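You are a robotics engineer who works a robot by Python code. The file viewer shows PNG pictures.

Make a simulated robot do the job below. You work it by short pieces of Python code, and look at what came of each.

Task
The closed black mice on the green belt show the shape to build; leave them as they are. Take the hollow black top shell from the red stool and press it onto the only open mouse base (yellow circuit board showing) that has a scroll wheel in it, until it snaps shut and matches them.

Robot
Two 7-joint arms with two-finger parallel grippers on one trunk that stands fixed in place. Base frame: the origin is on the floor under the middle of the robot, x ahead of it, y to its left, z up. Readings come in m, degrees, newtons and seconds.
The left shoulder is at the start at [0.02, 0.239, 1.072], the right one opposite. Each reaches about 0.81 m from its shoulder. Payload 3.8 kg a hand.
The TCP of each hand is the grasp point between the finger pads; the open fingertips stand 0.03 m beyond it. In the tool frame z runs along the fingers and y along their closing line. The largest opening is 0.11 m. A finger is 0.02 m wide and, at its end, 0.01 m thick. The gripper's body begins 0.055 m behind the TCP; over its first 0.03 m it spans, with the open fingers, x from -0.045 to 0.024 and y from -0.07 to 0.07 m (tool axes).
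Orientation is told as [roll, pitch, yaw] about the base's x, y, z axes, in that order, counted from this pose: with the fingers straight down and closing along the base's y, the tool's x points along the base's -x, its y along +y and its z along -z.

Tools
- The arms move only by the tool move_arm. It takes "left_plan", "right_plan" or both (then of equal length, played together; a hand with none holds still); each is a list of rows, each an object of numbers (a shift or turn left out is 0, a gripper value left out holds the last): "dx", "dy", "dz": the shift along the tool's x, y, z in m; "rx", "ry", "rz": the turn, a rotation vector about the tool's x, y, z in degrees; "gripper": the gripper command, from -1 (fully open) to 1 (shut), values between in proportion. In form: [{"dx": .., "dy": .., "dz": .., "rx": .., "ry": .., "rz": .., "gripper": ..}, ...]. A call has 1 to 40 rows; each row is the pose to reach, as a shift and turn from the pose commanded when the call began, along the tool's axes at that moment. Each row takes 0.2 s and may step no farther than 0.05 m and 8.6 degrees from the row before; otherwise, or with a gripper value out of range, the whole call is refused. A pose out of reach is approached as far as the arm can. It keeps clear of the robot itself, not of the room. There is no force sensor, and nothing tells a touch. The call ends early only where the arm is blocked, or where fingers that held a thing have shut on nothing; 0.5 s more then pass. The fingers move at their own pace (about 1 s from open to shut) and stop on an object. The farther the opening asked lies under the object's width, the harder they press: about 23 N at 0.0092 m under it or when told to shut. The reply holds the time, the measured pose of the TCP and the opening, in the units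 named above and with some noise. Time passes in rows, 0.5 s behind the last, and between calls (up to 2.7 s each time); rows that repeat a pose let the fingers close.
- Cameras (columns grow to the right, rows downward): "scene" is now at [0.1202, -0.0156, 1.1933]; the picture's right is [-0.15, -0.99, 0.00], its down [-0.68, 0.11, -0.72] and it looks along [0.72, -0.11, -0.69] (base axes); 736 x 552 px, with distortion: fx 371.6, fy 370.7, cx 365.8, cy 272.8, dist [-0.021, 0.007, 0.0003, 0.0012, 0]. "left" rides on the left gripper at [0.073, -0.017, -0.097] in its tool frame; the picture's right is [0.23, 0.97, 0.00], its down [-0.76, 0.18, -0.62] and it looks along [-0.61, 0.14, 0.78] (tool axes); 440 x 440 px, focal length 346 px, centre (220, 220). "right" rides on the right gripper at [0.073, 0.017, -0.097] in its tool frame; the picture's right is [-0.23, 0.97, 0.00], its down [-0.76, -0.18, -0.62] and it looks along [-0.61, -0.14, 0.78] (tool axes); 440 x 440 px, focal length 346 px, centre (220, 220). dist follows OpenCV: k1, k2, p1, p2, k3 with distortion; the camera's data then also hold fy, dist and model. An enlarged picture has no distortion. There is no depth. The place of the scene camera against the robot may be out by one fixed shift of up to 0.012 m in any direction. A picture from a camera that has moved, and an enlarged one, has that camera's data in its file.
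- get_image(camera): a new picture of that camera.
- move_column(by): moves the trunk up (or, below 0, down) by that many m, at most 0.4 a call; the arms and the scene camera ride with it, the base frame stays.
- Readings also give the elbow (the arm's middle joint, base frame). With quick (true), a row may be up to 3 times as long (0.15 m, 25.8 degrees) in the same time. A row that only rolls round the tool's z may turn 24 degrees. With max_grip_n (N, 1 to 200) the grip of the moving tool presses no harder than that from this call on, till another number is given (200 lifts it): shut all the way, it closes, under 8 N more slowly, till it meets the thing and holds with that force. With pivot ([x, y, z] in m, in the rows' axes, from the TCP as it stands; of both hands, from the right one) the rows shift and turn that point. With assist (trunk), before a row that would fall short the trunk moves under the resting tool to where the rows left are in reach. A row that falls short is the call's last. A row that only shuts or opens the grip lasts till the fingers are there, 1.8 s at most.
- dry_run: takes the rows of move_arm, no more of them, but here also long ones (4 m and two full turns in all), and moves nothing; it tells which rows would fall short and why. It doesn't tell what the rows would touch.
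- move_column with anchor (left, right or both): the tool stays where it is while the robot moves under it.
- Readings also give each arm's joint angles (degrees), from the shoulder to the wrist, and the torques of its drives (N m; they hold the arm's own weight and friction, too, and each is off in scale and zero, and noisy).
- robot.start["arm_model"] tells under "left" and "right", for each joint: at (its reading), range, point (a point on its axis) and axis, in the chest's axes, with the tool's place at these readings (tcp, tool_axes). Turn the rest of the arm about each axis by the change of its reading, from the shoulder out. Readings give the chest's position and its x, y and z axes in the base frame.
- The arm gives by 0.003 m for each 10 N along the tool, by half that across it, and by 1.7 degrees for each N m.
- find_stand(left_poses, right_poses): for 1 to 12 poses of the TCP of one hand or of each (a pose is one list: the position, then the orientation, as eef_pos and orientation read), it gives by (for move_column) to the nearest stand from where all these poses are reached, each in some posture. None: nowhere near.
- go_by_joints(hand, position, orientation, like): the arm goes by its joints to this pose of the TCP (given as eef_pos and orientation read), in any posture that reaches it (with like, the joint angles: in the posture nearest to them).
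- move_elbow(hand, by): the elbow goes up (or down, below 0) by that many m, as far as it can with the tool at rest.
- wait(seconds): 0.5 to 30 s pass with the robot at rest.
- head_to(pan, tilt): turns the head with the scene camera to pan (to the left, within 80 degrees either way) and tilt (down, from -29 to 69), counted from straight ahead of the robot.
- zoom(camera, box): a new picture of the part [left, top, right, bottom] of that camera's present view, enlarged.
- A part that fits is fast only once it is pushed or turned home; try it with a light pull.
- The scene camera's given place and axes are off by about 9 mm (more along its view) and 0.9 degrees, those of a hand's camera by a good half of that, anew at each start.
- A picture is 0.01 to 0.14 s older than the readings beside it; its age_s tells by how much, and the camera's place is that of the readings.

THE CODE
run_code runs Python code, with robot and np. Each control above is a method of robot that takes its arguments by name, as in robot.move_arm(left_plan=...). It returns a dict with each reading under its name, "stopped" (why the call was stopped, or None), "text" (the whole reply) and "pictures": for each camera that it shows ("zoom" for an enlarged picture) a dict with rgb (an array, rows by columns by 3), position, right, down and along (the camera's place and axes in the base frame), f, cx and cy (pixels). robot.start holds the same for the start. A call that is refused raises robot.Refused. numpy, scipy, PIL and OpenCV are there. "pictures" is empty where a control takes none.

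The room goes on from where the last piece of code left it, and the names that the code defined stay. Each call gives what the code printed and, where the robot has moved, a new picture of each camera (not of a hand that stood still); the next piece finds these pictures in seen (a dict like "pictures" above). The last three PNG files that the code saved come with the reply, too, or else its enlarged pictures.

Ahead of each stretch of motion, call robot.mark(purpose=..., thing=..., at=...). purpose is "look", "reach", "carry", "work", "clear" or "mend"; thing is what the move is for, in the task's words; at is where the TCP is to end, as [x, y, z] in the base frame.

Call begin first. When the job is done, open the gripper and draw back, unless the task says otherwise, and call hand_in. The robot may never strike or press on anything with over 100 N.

Request:
begin()

```text
The code runs in /workdir/runs/start0.
clock: 0.0
left_eef_pos: [0.4704, 0.1217, 1.0513]
left_orientation: [0.0, 0.0, 0.0]
left_opening: 0.1099
left_joint angles: [101.8, 26.5, -76.8, 85.7, -80.3, 109.0, -118.0]
left_joint torques: [15.65, -1.88, 5.34, -0.17, 0.12, -0.04, 0.07]
left_elbow: [0.3106, 0.3556, 1.1416]
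right_eef_pos: [0.5313, -0.2735, 0.977]
right_orientation: [0.0, 0.0, 0.0]
right_opening: 0.1099
right_joint angles: [86.8, 38.6, -66.9, 77.4, -97.4, 110.0, -143.0]
right_joint torques: [17.63, 1.8, 7.1, 2.1, -0.07, 0.11, 0.16]
right_elbow: [0.2895, -0.4188, 1.0707]
trunk travel left (down, up): [-0.169, 0.401]
chest position: [0.0017, 0.0003, 1.0714]
chest axes: [[1.0, 0.0, 0.0], [0.0, 1.0, 0.0], [0.0, 0.0, 1.0]]
head pan, tilt: [-8.9, 43.6]
at 0 s; pictures: scene, right, left
```

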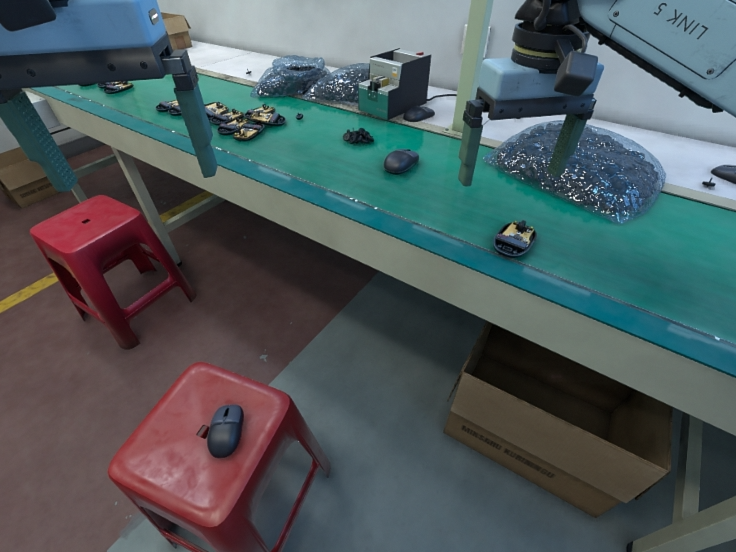

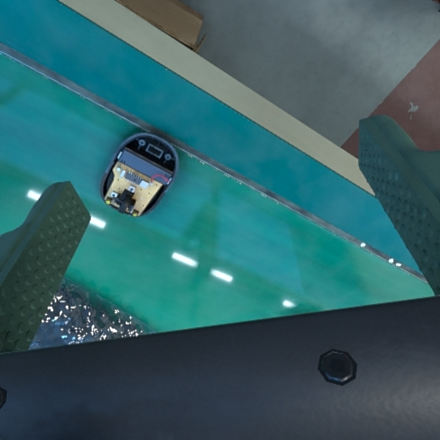

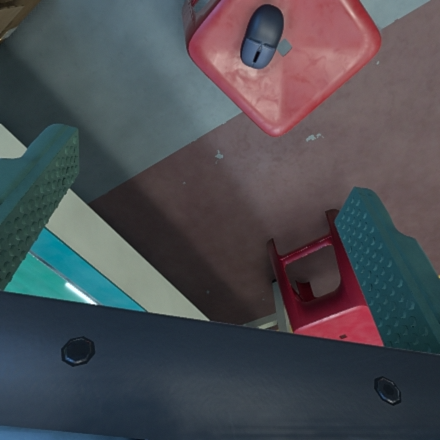

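```python
print(robot.start.keys())
for k,p in robot.start['pictures'].items():
    print(k,{a:b for a,b in p.items() if a!='rgb'})
print(robot.start['arm_model'])
z1=robot.zoom(camera='scene',box=[470,195,562,275])
z2=robot.zoom(camera='scene',box=[180,390,272,470])
z3=robot.zoom(camera='scene',box=[150,80,310,160])
for z in (z1,z2,z3): print({a:b for a,b in z['pictures']['zoom'].items() if a!='rgb'}, z['pictures']['zoom']['rgb'].shape)
```

```text
dict_keys(['stopped', 'text', 'clock', 'left_eef_pos', 'left_orientation', 'left_opening', 'left_joint angles', 'left_joint torques', 'left_elbow', 'right_eef_pos', 'right_orientation', 'right_opening', 'right_joint angles', 'right_joint torques', 'right_elbow', 'trunk travel left (down, up)', 'chest position', 'chest axes', 'head pan, tilt', 'pictures', 'arm_model'])
scene {'position': array([ 0.1202, -0.0156,  1.1933]), 'right': array([-0.155 , -0.9879,  0.    ]), 'down': array([-0.6809,  0.1068, -0.7245]), 'along': array([ 0.7157, -0.1123, -0.6893]), 'f': 371.6, 'cx': 365.8, 'cy': 272.8, 'fy': 370.7, 'dist': array([-0.021 ,  0.007 ,  0.0003,  0.0012,  0.    ]), 'model': 'radial', 'age_s': 0.024}
right {'position': array([ 0.4577, -0.257 ,  1.0743]), 'right': array([ 0.2284,  0.9735, -0.0016]), 'down': array([ 0.761 , -0.1775,  0.6239]), 'along': array([ 0.6072, -0.1437, -0.7815]), 'f': 346.2, 'cx': 220.0, 'cy': 220.0, 'age_s': 0.026}
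left {'position': array([0.396 , 0.1057, 1.1501]), 'right': array([-2.269e-01,  9.740e-01,  7.000e-04]), 'down': array([0.7614, 0.177 , 0.6236]), 'along': array([ 0.6073,  0.142 , -0.7817]), 'f': 346.2, 'cx': 220.0, 'cy': 220.0, 'age_s': 0.037}
{'left': {'at': [101.85, 26.5, -76.82, 85.68, -80.28, 108.99, -117.99], 'range': [[-66.0, 170.0], [-23.0, 147.0], [-147.0, 147.0], [2.0, 144.0], [-164.0, 164.0], [-115.0, 115.0], [-172.0, 172.0]], 'point': [[0.02, 0.1698, 0.0], [0.02, 0.2388, 0.0], [0.1047, 0.282, 0.0178], [0.3136, 0.3569, 0.0685], [0.3808, 0.2925, 0.1042], [0.4705, 0.1235, 0.17], [0.4705, 0.1235, 0.115]], 'axis': [[0.0, -1.0, 0.0], [-0.2053, 0.0, 0.9787], [-0.8758, -0.4463, -0.1837], [0.2995, -0.204, -0.932], [-0.4433, 0.8352, -0.3253], [0.8833, 0.4688, 0.0], [0.0, 0.0, 1.0]], 'slides': [False, False, False, False, False, False, False], 'tcp': [0.4705, 0.1235, -0.02], 'tool_axes': [[-1.0, 0.0005, 0.0], [0.0005, 1.0, 0.0], [0.0, 0.0, -1.0]]}, 'right': {'at': [86.8, 38.62, -66.89, 77.39, -97.41, 109.97, -143.05], 'range': [[-66.0, 170.0], [-23.0, 147.0], [-147.0, 147.0], [2.0, 144.0], [-164.0, 164.0], [-115.0, 115.0], [-172.0, 172.0]], 'point': [[0.02, -0.1698, 0.0], [0.02, -0.2388, 0.0], [0.0954, -0.2992, -0.0042], [0.2891, -0.4188, -0.0034], [0.3793, -0.3876, 0.0255], [0.5313, -0.2733, 0.0947], [0.5313, -0.2733, 0.0397]], 'axis': [[0.0, -1.0, 0.0], [-0.0558, 0.0, -0.9984], [0.7801, -0.6242, -0.0436], [-0.1933, -0.3066, 0.932], [0.751, 0.565, 0.3416], [-0.6012, 0.7991, -0.0001], [0.0001, 0.0, -1.0]], 'slides': [False, False, False, False, False, False, False], 'tcp': [0.5313, -0.2733, -0.0953], 'tool_axes': [[-1.0, 0.0, -0.0001], [0.0, 1.0, 0.0], [0.0001, 0.0, -1.0]]}}
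{'position': array([ 0.1202, -0.0156,  1.1933]), 'right': array([-0.155 , -0.9879,  0.    ]), 'down': array([-0.6809,  0.1068, -0.7245]), 'along': array([ 0.7157, -0.1123, -0.6893]), 'f': 2539.5, 'cx': -661.7, 'cy': 535.5, 'age_s': 0.024} (550, 736, 3)
{'position': array([ 0.1202, -0.0156,  1.1933]), 'right': array([-0.155 , -0.9879,  0.    ]), 'down': array([-0.6809,  0.1068, -0.7245]), 'along': array([ 0.7157, -0.1123, -0.6893]), 'f': 2500.7, 'cx': 1317.5, 'cy': -793.5, 'age_s': 0.024} (550, 736, 3)
{'position': array([ 0.1202, -0.0156,  1.1933]), 'right': array([-0.155 , -0.9879,  0.    ]), 'down': array([-0.6809,  0.1068, -0.7245]), 'along': array([ 0.7157, -0.1123, -0.6893]), 'f': 1681.4, 'cx': 989.4, 'cy': 974.3, 'age_s': 0.024} (550, 736, 3)
at 0 s; pictures: 002_zoom.png, 003_zoom.png, 004_zoom.png
```

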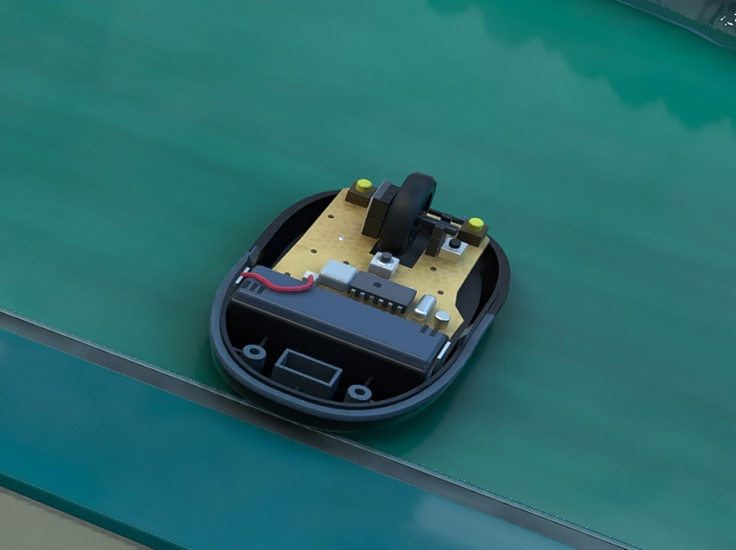

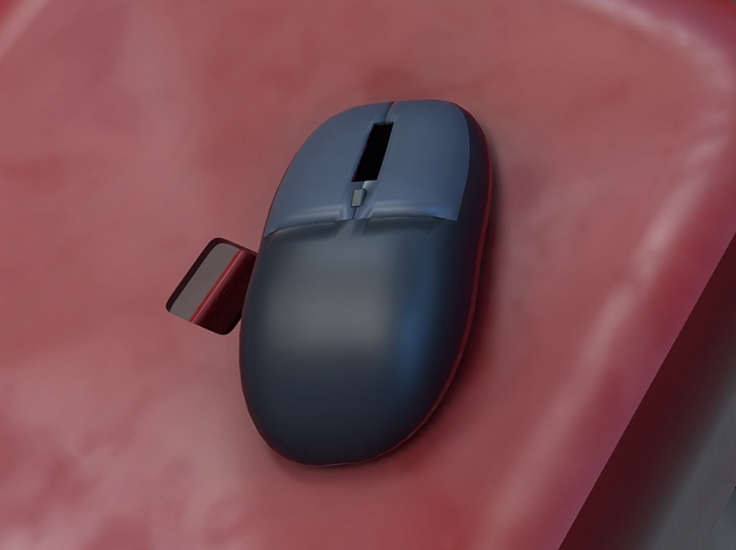

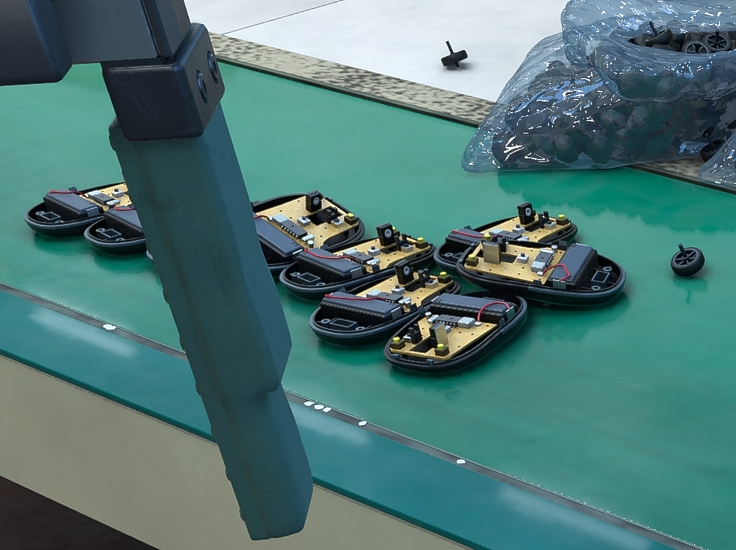

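```python
z4=robot.zoom(camera='right',box=[85,120,195,230])
z5=robot.zoom(camera='left',box=[217,0,307,90])
z6=robot.zoom(camera='scene',box=[365,135,440,190])
for z in (z4,z5,z6): print({a:b for a,b in z['pictures']['zoom'].items() if a!='rgb'}, z['pictures']['zoom']['rgb'].shape)
import os; print(os.listdir('.'))
```

```text
{'position': array([ 0.4577, -0.257 ,  1.0743]), 'right': array([ 0.2284,  0.9735, -0.0016]), 'down': array([ 0.761 , -0.1775,  0.6239]), 'along': array([ 0.6072, -0.1437, -0.7815]), 'f': 1384.9, 'cx': 540.0, 'cy': 400.0, 'age_s': 0.026} (440, 440, 3)
{'position': array([0.396 , 0.1057, 1.1501]), 'right': array([-2.269e-01,  9.740e-01,  7.000e-04]), 'down': array([0.7614, 0.177 , 0.6236]), 'along': array([ 0.6073,  0.142 , -0.7817]), 'f': 1692.6, 'cx': 14.7, 'cy': 1075.6, 'age_s': 0.037} (440, 440, 3)
{'position': array([ 0.1202, -0.0156,  1.1933]), 'right': array([-0.155 , -0.9879,  0.    ]), 'down': array([-0.6809,  0.1068, -0.7245]), 'along': array([ 0.7157, -0.1123, -0.6893]), 'f': 3636.8, 'cx': 8.1, 'cy': 1359.9, 'age_s': 0.024} (550, 736, 3)
['now.json', '.link', '.new', '.mark', '.shown', 'printed.txt', 'pics']
at 0 s; pictures: 005_zoom.png, 006_zoom.png, 007_zoom.png
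```

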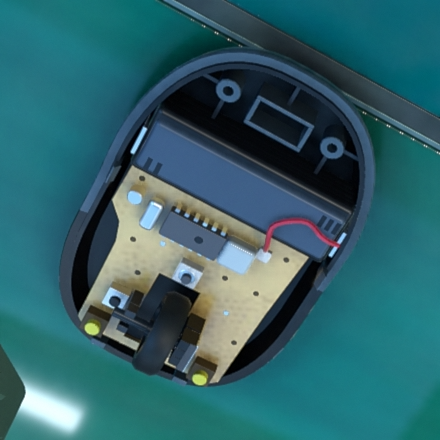

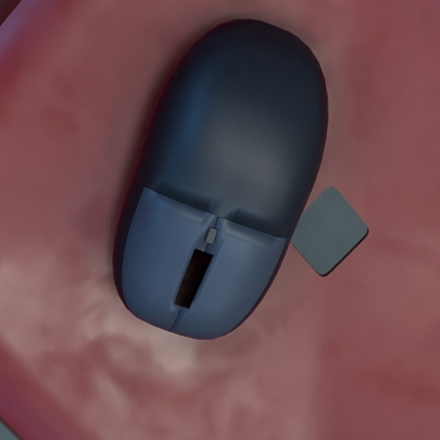

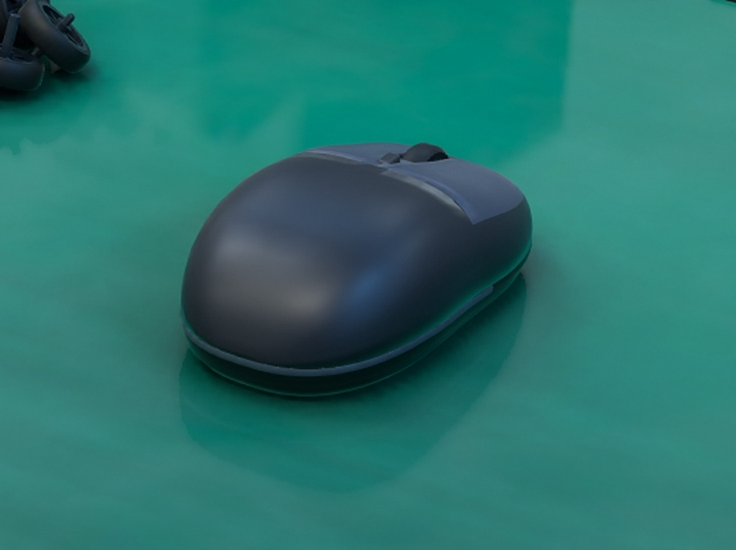

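```python
np.set_printoptions(precision=4,suppress=True)
def P(z): return z['pictures']['zoom']
def ray(p,uv):
    d=np.array(p['along'])+np.array(p['right'])*(uv[0]-p['cx'])/p['f']+np.array(p['down'])*(uv[1]-p['cy'])/p.get('fy',p['f'])
    return np.array(p['position']),d/np.linalg.norm(d)
def tri(*obs):
    A=np.zeros((3,3));b=np.zeros(3)
    rs=[ray(p,uv) for p,uv in obs]
    for o,d in rs:
        M=np.eye(3)-np.outer(d,d);A+=M;b+=M@o
    x=np.linalg.solve(A,b)
    return x,[round(float(np.linalg.norm(np.cross(x-o,d))),4) for o,d in rs]
def onz(p,uv,z):
    o,d=ray(p,uv);return o+d*(z-o[2])/d[2]
def proj(p,X):
    v=np.array(X)-p['position'];a=v@p['along']
    return np.stack([p['cx']+p['f']*(v@p['right'])/a,p['cy']+p.get('fy',p['f'])*(v@p['down'])/a],-1)
B={'yL':((364,185),(200,379)),'yR':((476,223),(92,328)),'pL':((254,352),(332,147)),'pR':((360,392),(228,90)),'cb':((386,257),(186,278)),'sb':((455,243),(114,301))}
for k,(a,b) in B.items(): print(k,*tri((P(z1),a),(P(z4),b)))
S={'sFL':((374,124),(191,309)),'sFR':((393,123),(174,303)),'sRL':((352,182),(213,254)),'sRR':((377,180),(195,249)),'btn':((358,197),(211,235)),'seamR':((458,221),(145,186)),'h1':((217,237),(325,277)),'h2':((165,307),(369,231)),'h3':((226,335),(332,186))}
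for k,(a,b) in S.items(): print(k,*tri((P(z2),a),(P(z5),b)))
```

```text
yL [ 0.6783 -0.4105  0.7523] [0.0015, 0.0015]
yR [ 0.6519 -0.4315  0.7557] [0.0017, 0.0017]
pL [ 0.6173 -0.3506  0.7462] [0.0009, 0.0009]
pR [ 0.5948 -0.3707  0.748 ] [0.001, 0.001]
cb [ 0.6435 -0.4004  0.7534] [0.0015, 0.0015]
sb [ 0.6456 -0.4223  0.7543] [0.0017, 0.0017]
sFL [0.5626 0.2286 0.3931] [0.0075, 0.0075]
sFR [0.5612 0.2212 0.3953] [0.0081, 0.0081]
sRL [0.5381 0.23   0.4029] [0.0078, 0.0078]
sRR [0.5382 0.2225 0.4017] [0.0078, 0.0078]
btn [0.531  0.2266 0.4061] [0.0077, 0.0077]
seamR [0.521  0.1961 0.3998] [0.0073, 0.0073]
h1 [0.5435 0.2844 0.3674] [0.0068, 0.0068]
h2 [0.5218 0.2968 0.3681] [0.0073, 0.0073]
h3 [0.5089 0.2753 0.3692] [0.0072, 0.0072]
at 0 s; pictures: none, as the robot has not moved
```

```python
from PIL import Image, ImageDraw
import cv2
def Z(cam,cx,cy,w):
    h=w*0.75 if cam=='scene' else w
    W,H=(736,552) if cam=='scene' else (440,440)
    l=min(max(cx-w/2,0),W-w);t=min(max(cy-h/2,0),H-h)
    r=robot.zoom(camera=cam,box=[int(l),int(t),int(l+w),int(t+h)])
    p=dict(r['pictures']['zoom']);p['cam']=cam
    return p
def hcat(ps,name):
    ims=[p['rgb'] if isinstance(p,dict) else p for p in ps]
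    H=max(i.shape[0] for i in ims)
    Image.fromarray(np.hstack([np.pad(i,((0,H-i.shape[0]),(0,0),(0,0))) for i in ims]).astype(np.uint8)).save(name)
fs=Z('scene',250,345,130); fl=Z('left',265,150,130); fr=Z('right',400,110,80)
Image.fromarray(fs['rgb']).save('a.png');Image.fromarray(fl['rgb']).save('b.png');Image.fromarray(fr['rgb']).save('c.png')
print(z1.keys())
for z in (0.42,0.45):
    print(robot.find_stand(left_poses=[[0.51,0.22,z,0,0,-5]])['text'])
    for pit in (0,-30,-45,-60):
        print(pit,robot.find_stand(right_poses=[[0.49,0.22,z,0,pit,-5]])['text'])
print(robot.find_stand(right_poses=[[0.635,-0.39,0.78,0,0,-45]])['text'])
print(robot.find_stand(left_poses=[[0.61,-0.37,0.78,0,-70,-45]])['text'])
```

```text
dict_keys(['stopped', 'text', '6.83 times; it has an f, cx and cy of its own', 'pictures'])
by: None
0 by: None
-30 by: None
-45 by: None
-60 by: None
by: None
0 by: None
-30 by: None
-45 by: None
-60 by: None
by: None
by: None
at 0 s; pictures: scene, a.png, b.png, c.png
```

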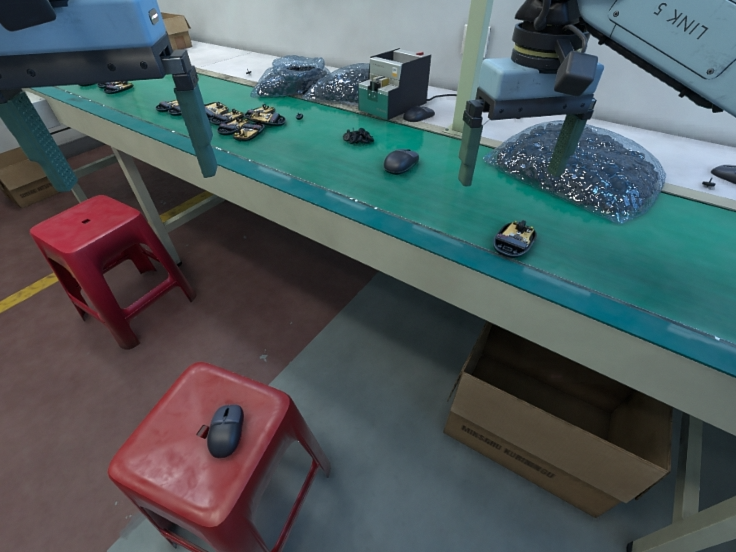

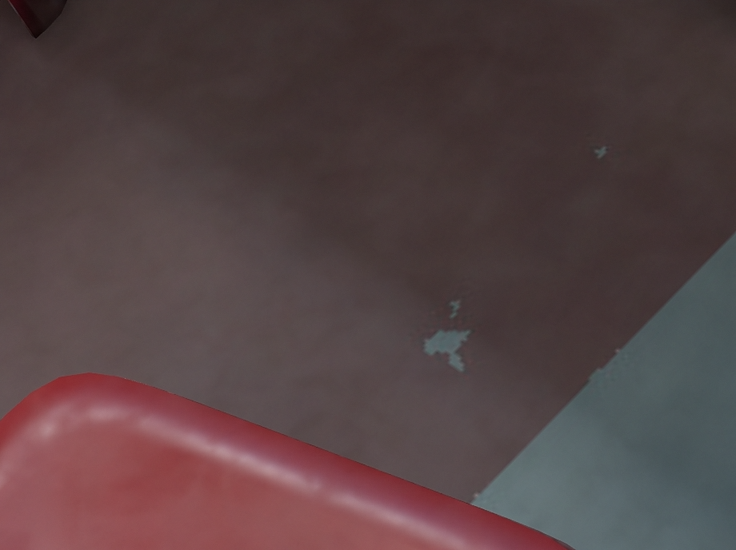

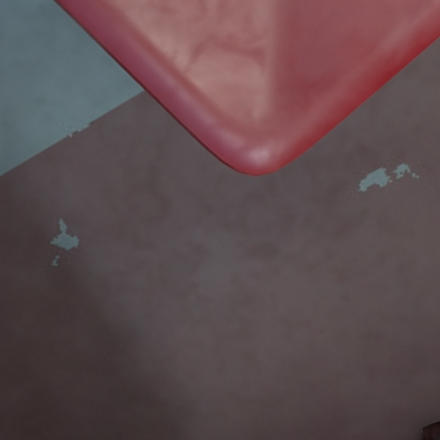

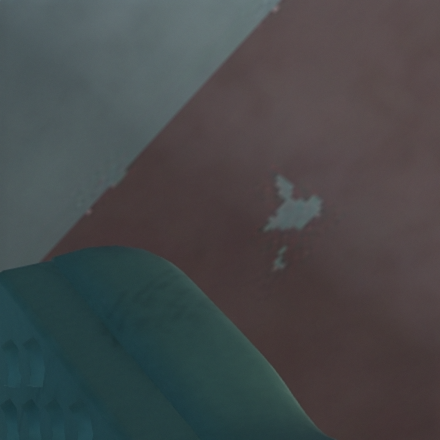

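```python
from scipy.spatial.transform import Rotation as Rot
from scipy.optimize import least_squares
AM=robot.start['arm_model']
R0=np.diag([-1.,1,-1])
def RPY(o): return Rot.from_euler('xyz',o,degrees=True).as_matrix()@R0
def toRPY(R): return Rot.from_matrix(R@R0.T).as_euler('xyz',degrees=True)
def fk(hand,q,chest=(0.0017,0.0003,1.0714),pts=False):
    m=AM[hand];R=np.eye(3);t=np.zeros(3);ps=[]
    for i in range(7):
        a=np.array(m['axis'][i]);a=a/np.linalg.norm(a);p=np.array(m['point'][i])
        ps.append(R@p+t+chest)
        Ri=Rot.from_rotvec(a*np.radians(q[i]-m['at'][i])).as_matrix()
        t=R@(p-Ri@p)+t;R=R@Ri
    X=R@np.array(m['tcp'])+t+chest;RR=R@np.array(m['tool_axes']).T
    return (X,RR,np.array(ps)) if pts else (X,RR)
def ik(hand,X,R,cz,q0=None,w=1e-4):
    m=AM[hand];q0=np.array(m['at'] if q0 is None else q0,float);rg=np.array(m['range'])
    def f(q):
        x,r=fk(hand,q,(0.0017,0.0003,cz))
        return np.r_[x-X,0.2*Rot.from_matrix(r@R.T).as_rotvec(),w*np.radians(q-q0)]
    s=least_squares(f,np.clip(q0,rg[:,0]+1,rg[:,1]-1),bounds=(rg[:,0],rg[:,1]))
    return s.x,np.linalg.norm(s.fun[:6])
print(ik('left',np.array([0.51,0.22,0.45]),RPY([0,0,-5]),0.903))
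print(robot.find_stand(left_poses=[[0.47,0.12,1.0,0,0,0]]))
for z in (0.8,0.7,0.6,0.55,0.5,0.47):
    print(z,robot.find_stand(left_poses=[[0.51,0.22,z,0,0,0]]))
print(robot.dry_run(left_plan=[dict(dx=-0.04,dy=0.1,dz=0.6)]))
for nm,o in {'chip':[(fs,(447,343)),(fl,(66,241)),(fr,(296,212))],'chip2':[(fs,(455,307)),(fl,(56,261)),(fr,(280,258))]}.items():
    for p,uv in o: print(nm,p['cam'],onz(p,uv,0))
```

```text
(array([  64.2984,   29.0176,  -95.0396,   64.9503, -104.1361,   65.0342,
       -144.9182]), np.float64(6.462926263703974e-08))
{'stopped': None, 'text': 'by: 0.0', 'by': 0.0, 'pictures': {}}
0.8 {'stopped': None, 'text': 'by: 0.0', 'by': 0.0, 'pictures': {}}
0.7 {'stopped': None, 'text': 'by: -0.1', 'by': -0.1, 'pictures': {}}
0.6 {'stopped': None, 'text': 'by: -0.1', 'by': -0.1, 'pictures': {}}
0.55 {'stopped': None, 'text': 'by: -0.1', 'by': -0.1, 'pictures': {}}
0.5 {'stopped': None, 'text': 'by: -0.1', 'by': -0.1, 'pictures': {}}
0.47 {'stopped': None, 'text': 'by: -0.1', 'by': -0.1, 'pictures': {}}
{'stopped': None, 'text': 'left hand would fall short: row 1 (row 1: joint 7 at its end (1 is at the shoulder); short by 0.042 m and 0.0 degrees; the last pose is in reach with the trunk moved by -0.15 m; with assist the robot looks for a place from which the rows are in reach)', 'left hand would fall short': 'row 1 (row 1: joint 7 at its end (1 is at the shoulder); short by 0.042 m and 0.0 degrees; the last pose is in reach with the trunk moved by -0.15 m; with assist the robot looks for a place from which the rows are in reach)', 'pictures': {}}
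chip scene [0.9638 0.242  0.    ]
chip left [0.9955 0.2442 0.    ]
chip right [0.9932 0.2439 0.    ]
chip2 scene [0.9922 0.2379 0.    ]
chip2 left [1.0221 0.239  0.    ]
chip2 right [1.0198 0.2378 0.    ]
at 0 s; pictures: scene
```

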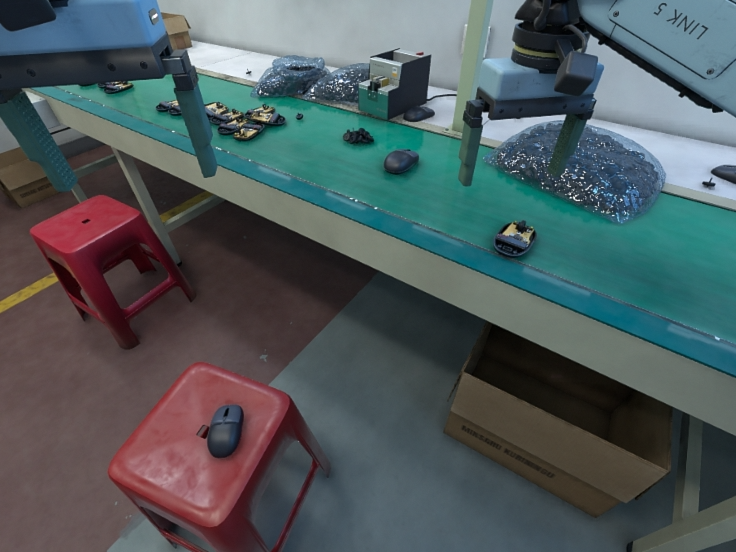

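```python
g1=Z('scene',85,205,130); g2=Z('left',325,300,110)
g3=Z('scene',450,185,130); g4=Z('right',385,250,80)
g5=Z('scene',470,400,130); g6=Z('right',190,40,80)
hcat([g1,g2],'a.png');hcat([g3,g4],'b.png');hcat([g5,g6],'c.png')
```

```text
at 0 s; pictures: a.png, b.png, c.png
```

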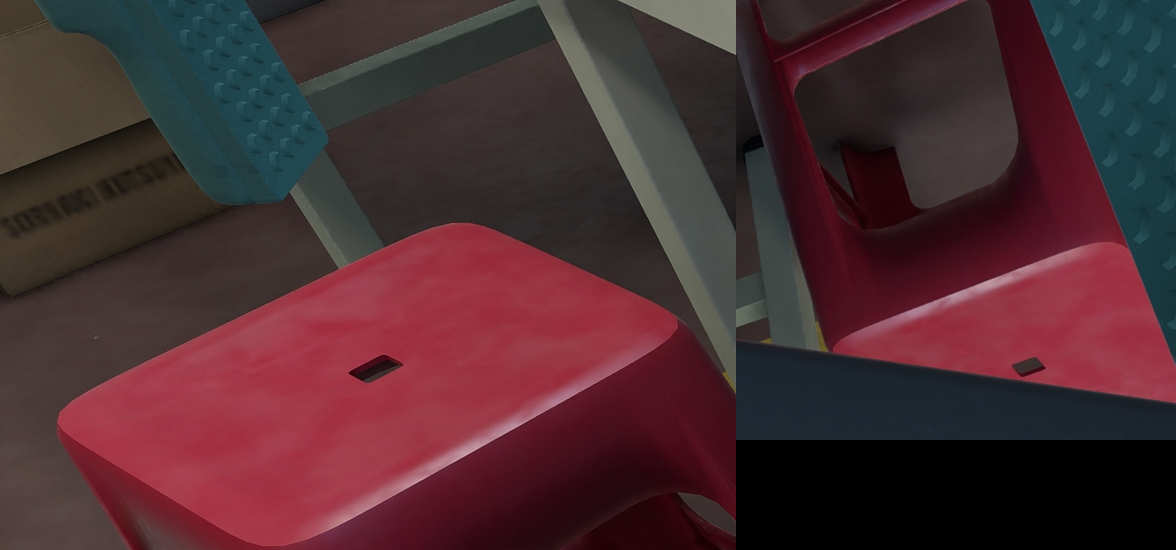

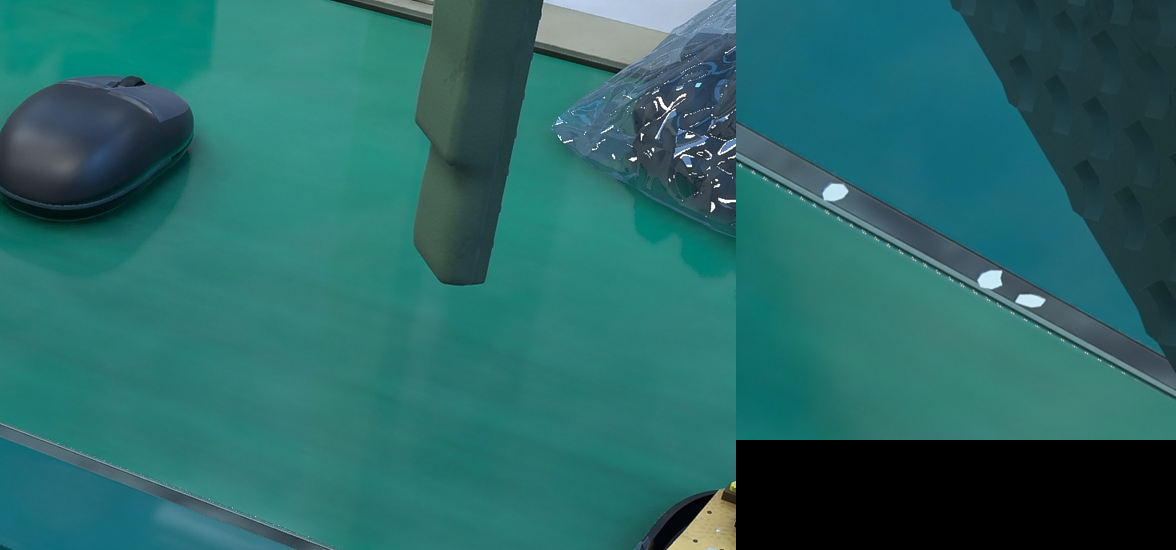

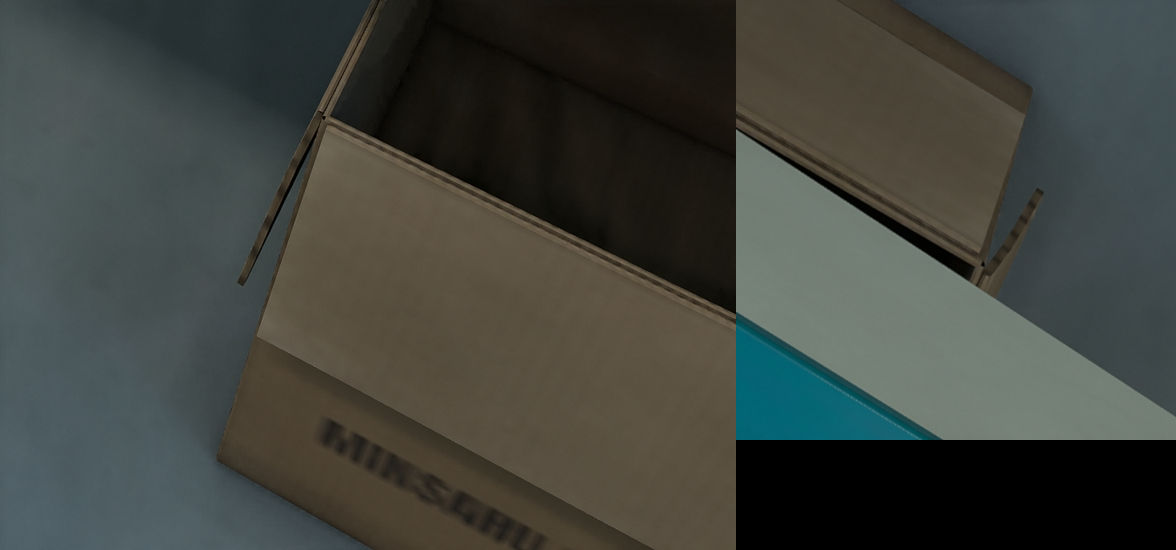

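```python
def PP(z,cam): p=dict(P(z));p['cam']=cam;return p
p1,p2,p3,p6=[PP(z,'scene') for z in (z1,z2,z3,z6)];p4=PP(z4,'right');p5=PP(z5,'left')
OBS=[]
for k,(a,b) in B.items(): OBS+=[(p1,k,a),(p4,k,b)]
for k,(a,b) in S.items(): OBS+=[(p2,k,a),(p5,k,b)]
OBS+=[(fs,'chip',(447,343)),(fl,'chip',(66,241)),(fr,'chip',(296,212)),(fs,'chip2',(455,307)),(fl,'chip2',(56,261)),(fr,'chip2',(280,258))]
OBS+=[(g1,'fh',(376,369)),(g2,'fh',(1028-736,366.5))]
OBS+=[(g5,'bx0',(218,459)),(g6,'bx0',(1033-736,88)),(g5,'bx1',(324,117)),(g6,'bx1',(983-736,264)),(g5,'bx2',(241,284)),(g6,'bx2',(1040-736,190)),(g5,'bx3',(257,336)),(g6,'bx3',(1025-736,113))]
CAMS=['scene','left','right'];CAL={c:np.zeros(6) for c in CAMS}
def cor(p,e=None):
    e=CAL[p['cam']] if e is None else e
    Rc=np.stack([p['right'],p['down'],p['along']],1)
    u,_,vt=np.linalg.svd(Rc);Rc=u@vt
    q=dict(p);q['position']=p['position']+Rc@e[:3];Rn=Rc@Rot.from_rotvec(e[3:]).as_matrix()
    q['right'],q['down'],q['along']=Rn.T;return q
def BA(OBS,extra=None,verbose=True):
    names=sorted({o[1] for o in OBS});X0=[]
    for n in names:
        os_=[(cor(p),uv) for p,k,uv in OBS if k==n]
        X0.append(tri(*os_)[0] if len(os_)>1 else ray(*os_[0])[0]+0.4*ray(*os_[0])[1])
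    def unpack(x): return {c:x[6*i:6*i+6] for i,c in enumerate(CAMS)},{n:x[18+3*i:21+3*i] for i,n in enumerate(names)}
    def f(x):
        C,X=unpack(x);r=[];cache={}
        for p,k,uv in OBS:
            if id(p) not in cache: cache[id(p)]=cor(p,C[p['cam']])
            q=cache[id(p)];dist=np.linalg.norm(X[k]-q['position'])
            r+=list((proj(q,X[k])-uv)/np.hypot(1.5,p['f']*0.0004/dist))
        r+=list(C['scene']/np.r_[.007,.007,.009,[np.radians(.6)]*3])
        for c in ('left','right'): r+=list(C[c]/np.r_[.0025,.0025,.004,[np.radians(.32)]*3])
        if extra: r+=list(extra(X))
        return np.array(r)
    s=least_squares(f,np.r_[np.concatenate([CAL[c] for c in CAMS]),np.ravel(X0)],x_scale=0.01)
    C,X=unpack(s.x);sd=np.sqrt(np.diag(np.linalg.pinv(s.jac.T@s.jac)));sC,sX=unpack(sd)
    if verbose:
        print('cost',s.cost,len(s.fun)-len(s.x))
        for c in CAMS: print(c,C[c][:3],np.degrees(C[c][3:]))
        for n in names: print(n,X[n],sX[n],[np.round(s.fun[2*i:2*i+2],1).tolist() for i,o in enumerate(OBS) if o[1]==n])
    return C,X
OBS+=[(g1,'tipLL',(305,172)),(p3,'tipLR',(252,540)),(g3,'tipRL',(485,283))]
def ex(X):
    return np.r_[X['chip'][2]/.001,X['chip2'][2]/.001,X['bx0'][2]/.002,(X['fh'][2]-X['h1'][2])/.02,
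      (X['tipLL']-[0.4704,0.1227+.055,1.0213])/.002,(X['tipLR']-[0.4624,0.1227-.055,1.0213])/.002,(X['tipRL']-[0.5233,-0.2735+.055,0.947])/.002]
CAL,X=BA(OBS,ex)
```

```text
cost 15.82406224031277 36
scene [ 0.0088 -0.011   0.0221] [ 0.0528 -0.0277  1.1898]
left [ 0.0002 -0.0008 -0.0012] [ 0.0774 -0.2662 -0.2083]
right [ 0.0021 -0.0003  0.0079] [-0.0834 -0.1489 -0.1789]
btn [0.5209 0.2057 0.4701] [0.0038 0.0027 0.0053] [[0.2, -0.1], [0.2, -0.0]]
bx0 [ 0.601  -0.3388  0.0001] [0.0044 0.0038 0.002 ] [[-0.2, -0.0], [-0.2, -0.0]]
bx1 [ 0.6017 -0.341   0.3569] [0.0036 0.0029 0.004 ] [[0.2, 0.1], [0.2, 0.1]]
bx2 [ 0.6139 -0.3311  0.1824] [0.0041 0.0033 0.0045] [[0.1, 0.0], [0.1, 0.0]]
bx3 [ 0.5852 -0.3296  0.1841] [0.004  0.0033 0.0044] [[0.4, 0.1], [0.3, 0.1]]
cb [ 0.6404 -0.396   0.7607] [0.004  0.0032 0.0038] [[0.1, 0.0], [0.1, 0.0]]
chip [0.9937 0.2365 0.    ] [0.0055 0.0043 0.001 ] [[-0.8, -0.5], [-0.3, -0.1], [-0.5, -0.4]]
chip2 [1.0208 0.2312 0.    ] [0.0056 0.0044 0.001 ] [[-0.1, 0.4], [-0.4, 0.1], [0.1, 0.2]]
fh [1.3596 0.7764 0.4424] [0.0236 0.0157 0.0145] [[0.2, -0.0], [0.3, 0.0]]
h1 [0.5308 0.2567 0.441 ] [0.0039 0.003  0.0055] [[-0.7, 0.3], [-1.1, 0.1]]
h2 [0.511  0.268  0.4424] [0.0038 0.0031 0.0055] [[0.0, -0.0], [0.0, -0.0]]
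h3 [0.4996 0.2491 0.4417] [0.0037 0.003  0.0055] [[0.0, -0.0], [0.1, -0.0]]
pL [ 0.6143 -0.3472  0.756 ] [0.0036 0.0026 0.0034] [[-0.2, -0.1], [-0.2, -0.1]]
pR [ 0.5936 -0.3669  0.7562] [0.0034 0.0027 0.0035] [[-0.0, -0.0], [-0.0, -0.0]]
sFL [0.5499 0.2073 0.4583] [0.004  0.0028 0.0054] [[-0.2, 0.1], [-0.3, 0.1]]
sFR [0.5488 0.2008 0.4593] [0.0039 0.0027 0.0054] [[0.5, -0.3], [0.7, -0.1]]
sRL [0.5274 0.2088 0.4673] [0.0038 0.0027 0.0053] [[0.2, -0.1], [0.3, -0.1]]
sRR [0.5276 0.202  0.4657] [0.0038 0.0027 0.0053] [[0.2, -0.1], [0.3, -0.1]]
sb [ 0.6435 -0.418   0.76  ] [0.0041 0.0035 0.0039] [[0.3, 0.1], [0.3, 0.1]]
seamR [0.5122 0.1782 0.4623] [0.0037 0.0026 0.0053] [[-0.1, 0.0], [-0.1, 0.0]]
tipLL [0.4696 0.1802 1.0229] [0.0018 0.0016 0.0014] [[0.2, 0.0]]
tipLR [0.4627 0.0675 1.0217] [0.0018 0.0013 0.0014] [[-0.0, 0.1]]
tipRL [ 0.5218 -0.2209  0.9466] [0.0018 0.0015 0.0015] [[-0.3, -0.1]]
yL [ 0.6736 -0.4057  0.76  ] [0.0045 0.0034 0.0041] [[-0.3, -0.1], [-0.3, -0.1]]
yR [ 0.65   -0.4273  0.7607] [0.0042 0.0036 0.004 ] [[0.2, 0.0], [0.2, 0.0]]
at 0 s; pictures: none, as the robot has not moved
```

```python
def projd(p,X):
    v=np.array(X)-p['position'];a=v@p['along'];x=(v@p['right'])/a;y=(v@p['down'])/a
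    if 'dist' in p:
        k1,k2,p1_,p2_,k3=p['dist'];r2=x*x+y*y;s=1+k1*r2+k2*r2*r2
        x,y=x*s+2*p1_*x*y+p2_*(r2+2*x*x),y*s+p1_*(r2+2*y*y)+2*p2_*x*y
    return np.stack([p['cx']+p['f']*x,p['cy']+p.get('fy',p['f'])*y],-1)
def ortho(p,c,half,n=600,yaw=0,grid=0.01,gain=1.0):
    q=cor(p);u=np.linspace(half,-half,n);A,Bv=np.meshgrid(u,u,indexing='ij')
    ca,sa=np.cos(np.radians(yaw)),np.sin(np.radians(yaw))
    W=np.stack([c[0]+A*ca-Bv*sa,c[1]+A*sa+Bv*ca,np.full_like(A,c[2])],-1)
    uv=projd(q,W).astype(np.float32)
    im=cv2.remap(np.ascontiguousarray(p['rgb']),uv[...,0],uv[...,1],cv2.INTER_CUBIC)
    im=(255*(im/255.)**(1/gain)).astype(np.uint8)
    ov=im.copy()
    for g in np.arange(-int(half/grid),int(half/grid)+1):
        k=int(round((n-1)/2-g*grid/half*(n-1)/2));col=(255,255,0) if g==0 else (255,255,255)
        cv2.line(ov,(k,0),(k,n),col,1);cv2.line(ov,(0,k),(n,k),col,1)
    return cv2.addWeighted(im,.75,ov,.25,0)
hcat([ortho(p5,[0.51,0.205,0.446],0.075,yaw=-3,gain=1.4),ortho(p2,[0.51,0.205,0.442],0.075,yaw=-3,gain=1.4)],'a.png')
hcat([ortho(p4,[0.63,-0.385,0.754],0.075,yaw=-46,gain=1.4),ortho(p1,[0.63,-0.385,0.754],0.075,yaw=-46,gain=1.4)],'b.png')
sc=dict(robot.start['pictures']['scene']);sc['cam']='scene'
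Image.fromarray(ortho(sc,[0.6,-0.1,0.742],0.6,n=900,grid=0.1)).save('c.png')
```

```text
at 0 s; pictures: a.png, b.png, c.png
```

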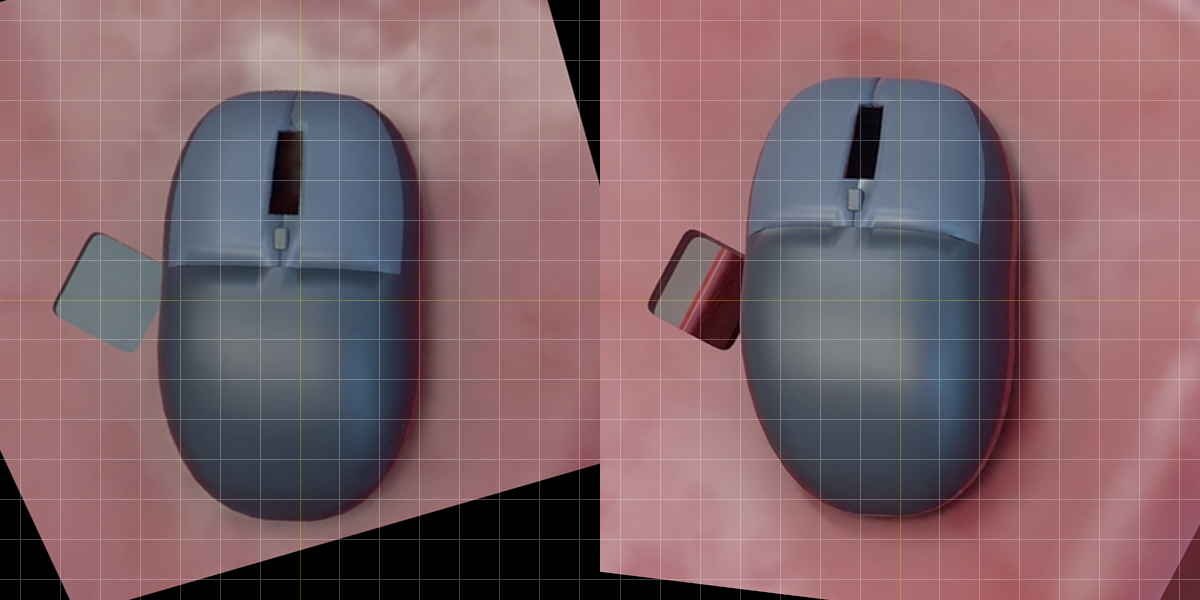

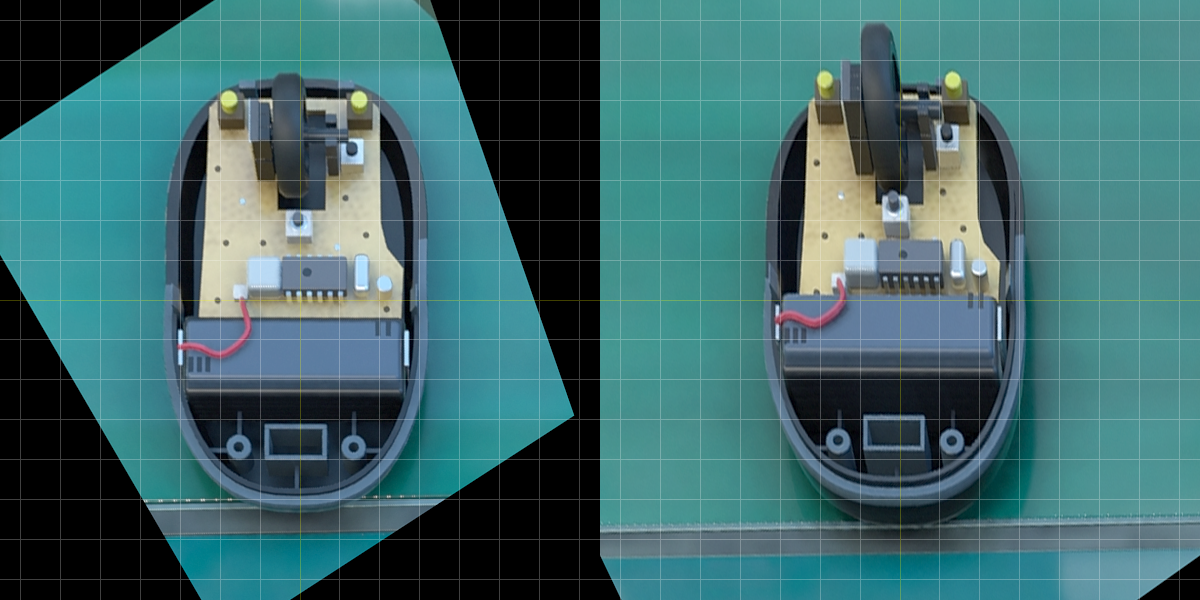

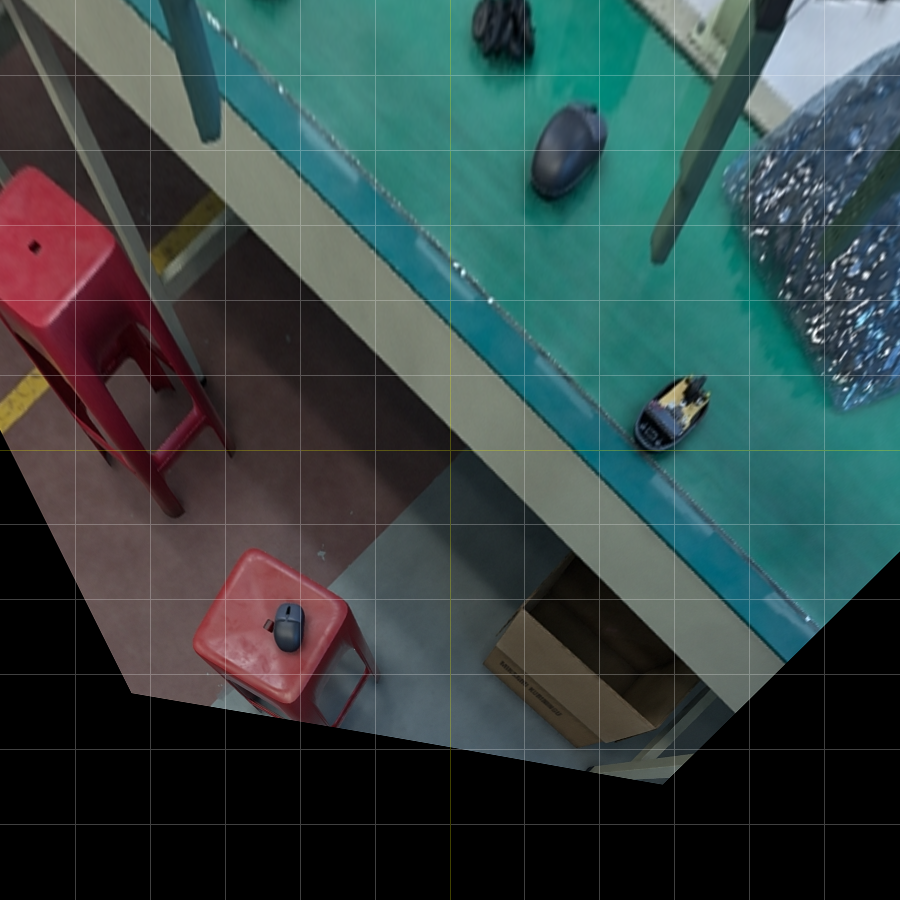

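```python
def plane(p,c,e_right,e_up,half,n=600,grid=0.01,gain=1.0):
    q=cor(p);u=np.linspace(-half,half,n);A,Bv=np.meshgrid(-u,u,indexing='ij')
    W=np.array(c)+A[...,None]*np.array(e_up)+Bv[...,None]*np.array(e_right)
    uv=projd(q,W).astype(np.float32)
    im=cv2.remap(np.ascontiguousarray(p['rgb']),uv[...,0],uv[...,1],cv2.INTER_CUBIC)
    im=(255*(im/255.)**(1/gain)).astype(np.uint8);ov=im.copy()
    for g in np.arange(-int(half/grid),int(half/grid)+1):
        k=int(round((n-1)/2-g*grid/half*(n-1)/2));col=(255,255,0) if g==0 else (255,255,255)
        cv2.line(ov,(k,0),(k,n),col,1);cv2.line(ov,(0,k),(n,k),col,1)
    return cv2.addWeighted(im,.75,ov,.25,0)
h1=Z('scene',90,135,180);h2=Z('scene',540,95,260)
Image.fromarray(plane(h1,[0.4704,0.180,1.0513],[1,0,0],[0,0,1],0.05,gain=1.4)).save('a.png')
Image.fromarray(h2['rgb']).save('b.png')
rng=np.random.default_rng(0)
def ikbest(hand,X,R,cz,n=8):
    rg=np.array(AM[hand]['range']);out=[ik(hand,X,R,cz)]
    if out[0][1]<1e-4: return out[0]
    out+=[ik(hand,X,R,cz,rng.uniform(rg[:,0],rg[:,1])) for _ in range(n)]
    return min(out,key=lambda o:o[1])
for yaw in (-5,10):
    R=RPY([0,-45,yaw]);print('right at stool',yaw,R[:,2],ikbest('right',np.array([0.494,0.208,0.45])-0.03*R[:,2],R,0.9024))
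for t in (10,20,30,35):
    R=RPY([0,-t,-45.5])
    for cz in (0.9024,0.95,1.07): print('right at base',t,cz,ikbest('right',np.array([0.625,-0.378,0.76])-0.03*R[:,2],R,cz))
```

```text
right at stool -5 [ 0.7044 -0.0616 -0.7071] (array([ 46.8625, -23.    , -89.9602,  45.2758,   2.0329, -65.9748,
        92.7415]), np.float64(0.03207986914140912))
right at stool 10 [ 0.6964  0.1228 -0.7071] (array([ 47.0534, -23.    , -89.9613,  42.845 ,   2.8757, -57.8825,
        81.6639]), np.float64(0.005448610952363331))
right at base 10 0.9024 (array([  90.0998,   32.5346,  -71.2349,   47.1367, -111.6045,   98.384 ,
       -123.1156]), np.float64(6.444471696045108e-08))
right at base 10 0.95 (array([  85.0812,   33.7006,  -71.2732,   49.4767, -112.2758,   94.1903,
       -121.5419]), np.float64(5.1268379110706754e-08))
right at base 10 1.07 (array([  74.379 ,   31.8865,  -72.8205,   45.503 , -114.0438,   81.5759,
       -121.5978]), np.float64(6.189038693664992e-08))
right at base 20 0.9024 (array([  87.1662,   37.4735,  -70.9289,   62.4852, -118.9729,   96.4091,
       -114.5462]), np.float64(3.599364246353147e-08))
right at base 20 0.95 (array([  82.2201,   38.2486,  -71.2884,   63.9278, -120.3838,   92.1521,
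       -112.7553]), np.float64(4.119173284007475e-08))
right at base 20 1.07 (array([  71.3883,   36.5155,  -73.4039,   59.9755, -124.1753,   79.5795,
       -110.6095]), np.float64(5.6514599892400265e-08))
right at base 30 0.9024 (array([  84.4238,   40.4684,  -71.1764,   73.6602, -127.8255,   95.1476,
       -107.8175]), np.float64(5.398936063254625e-08))
right at base 30 0.95 (array([  79.4938,   40.9398,  -71.7719,   74.4277, -129.9237,   91.0245,
       -105.6051]), np.float64(6.255281403761191e-08))
right at base 30 1.07 (array([  68.5571,   38.8348,  -74.2113,   69.6019, -135.6114,   78.8965,
       -101.5385]), np.float64(8.354025271857956e-08))
right at base 35 0.9024 (array([  83.0522,   41.5134,  -71.5224,   78.2204, -132.6767,   94.791 ,
       -104.8648]), np.float64(6.356221696457006e-08))
right at base 35 0.95 (array([  78.1325,   41.8296,  -72.233 ,   78.647 , -135.0867,   90.7837,
       -102.4203]), np.float64(7.260088123702201e-08))
right at base 35 1.07 (array([  67.1799,   39.4418,  -74.8313,   73.1766, -141.583 ,   78.9835,
        -97.4576]), np.float64(9.509548189428766e-08))
at 0 s; pictures: a.png, b.png
```

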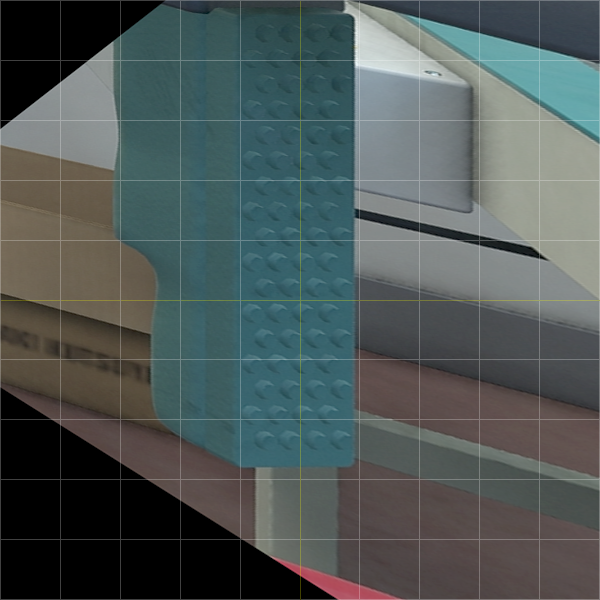

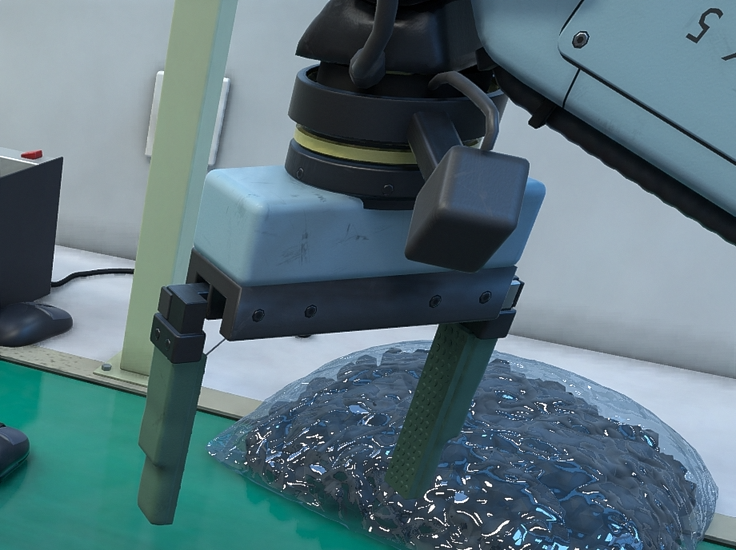

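```python
robot.mark(purpose='reach',thing='hollow black top shell on the red stool',at=[0.541,0.205,0.476])
r=robot.move_column(by=-0.165)
print(r['text'])
```

```text
clock: 2.6
left_eef_pos: [0.4695, 0.1228, 0.8884]
left_orientation: [0.0, 0.0, -0.1]
left_opening: 0.1099
left_joint angles: [102.1, 26.4, -76.9, 85.5, -80.1, 109.0, -118.1]
left_joint torques: [15.79, -1.42, 5.83, 0.39, 0.0, -0.15, 0.26]
left_elbow: [0.3143, 0.356, 0.9762]
right_eef_pos: [0.5307, -0.2725, 0.8137]
right_orientation: [0.0, 0.0, 0.0]
right_opening: 0.1099
right_joint angles: [87.1, 38.6, -67.1, 77.3, -97.2, 110.0, -143.0]
right_joint torques: [17.29, 2.1, 6.49, 2.2, -0.16, 0.07, 0.07]
right_elbow: [0.2885, -0.417, 0.9048]
trunk travel left (down, up): [-0.004, 0.566]
chest position: [0.0009, -0.0005, 0.908]
chest axes: [[1.0, 0.0, 0.0001], [0.0, 1.0, 0.0], [-0.0001, 0.0, 1.0]]
head pan, tilt: [-8.9, 43.6]
at 3 s; pictures: scene, right, left
```

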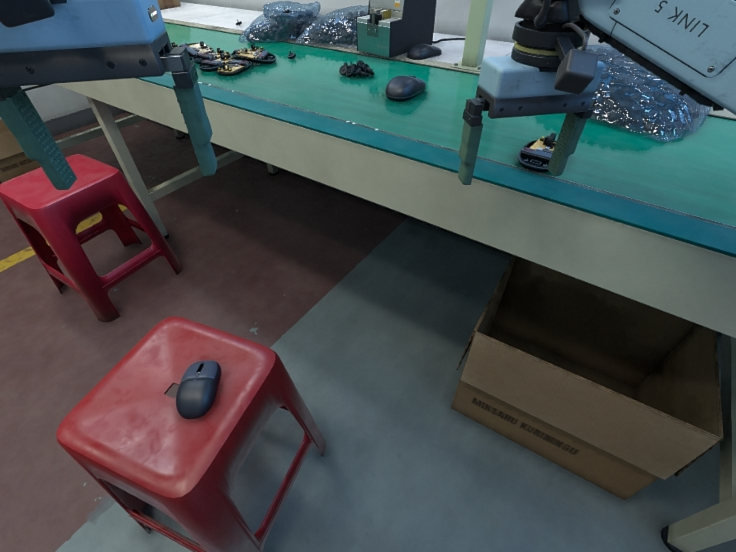

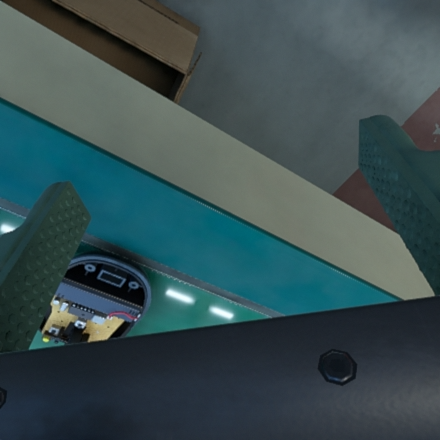

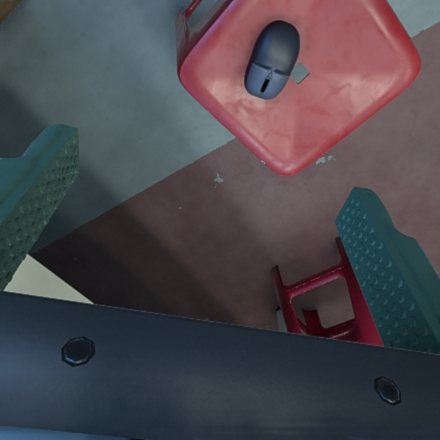

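```python
LAST=r
q1=Z('scene',196,389,110);q2=Z('left',274,60,100)
q3=Z('scene',538,155,110);q4=Z('right',95,300,120)
q5=Z('scene',405,88,80);q6=Z('left',220,180,80);q7=Z('scene',255,330,110);q8=Z('right',180,60,90);q9=Z('scene',470,370,130)
hcat([q1,q2],'a.png');hcat([q3,q4],'b.png');hcat([q5,q6],'c.png')
for nm,p,ks in (('q1',q1,S),('q2',q2,S),('q3',q3,B),('q4',q4,B),('q6',q6,['chip','chip2'])):
    print(nm,{k:proj(cor(p),X[k]).round().tolist() for k in ks})
```

```text
q1 {'sFL': [402.0, 112.0], 'sFR': [425.0, 110.0], 'sRL': [372.0, 167.0], 'sRR': [401.0, 166.0], 'btn': [377.0, 182.0], 'seamR': [491.0, 210.0], 'h1': [220.0, 238.0], 'h2': [158.0, 310.0], 'h3': [225.0, 339.0]}
q2 {'sFL': [184.0, 357.0], 'sFR': [167.0, 351.0], 'sRL': [212.0, 300.0], 'sRR': [191.0, 294.0], 'btn': [210.0, 280.0], 'seamR': [134.0, 225.0], 'h1': [332.0, 319.0], 'h2': [385.0, 270.0], 'h3': [345.0, 221.0]}
q3 {'yL': [392.0, 173.0], 'yR': [525.0, 203.0], 'pL': [280.0, 320.0], 'pR': [407.0, 353.0], 'cb': [426.0, 232.0], 'sb': [503.0, 221.0]}
q4 {'yL': [202.0, 391.0], 'yR': [46.0, 344.0], 'pL': [362.0, 147.0], 'pR': [204.0, 84.0], 'cb': [168.0, 294.0], 'sb': [73.0, 315.0]}
q6 {'chip': [220.0, 215.0], 'chip2': [202.0, 250.0]}
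at 3 s; pictures: a.png, b.png, c.png
```

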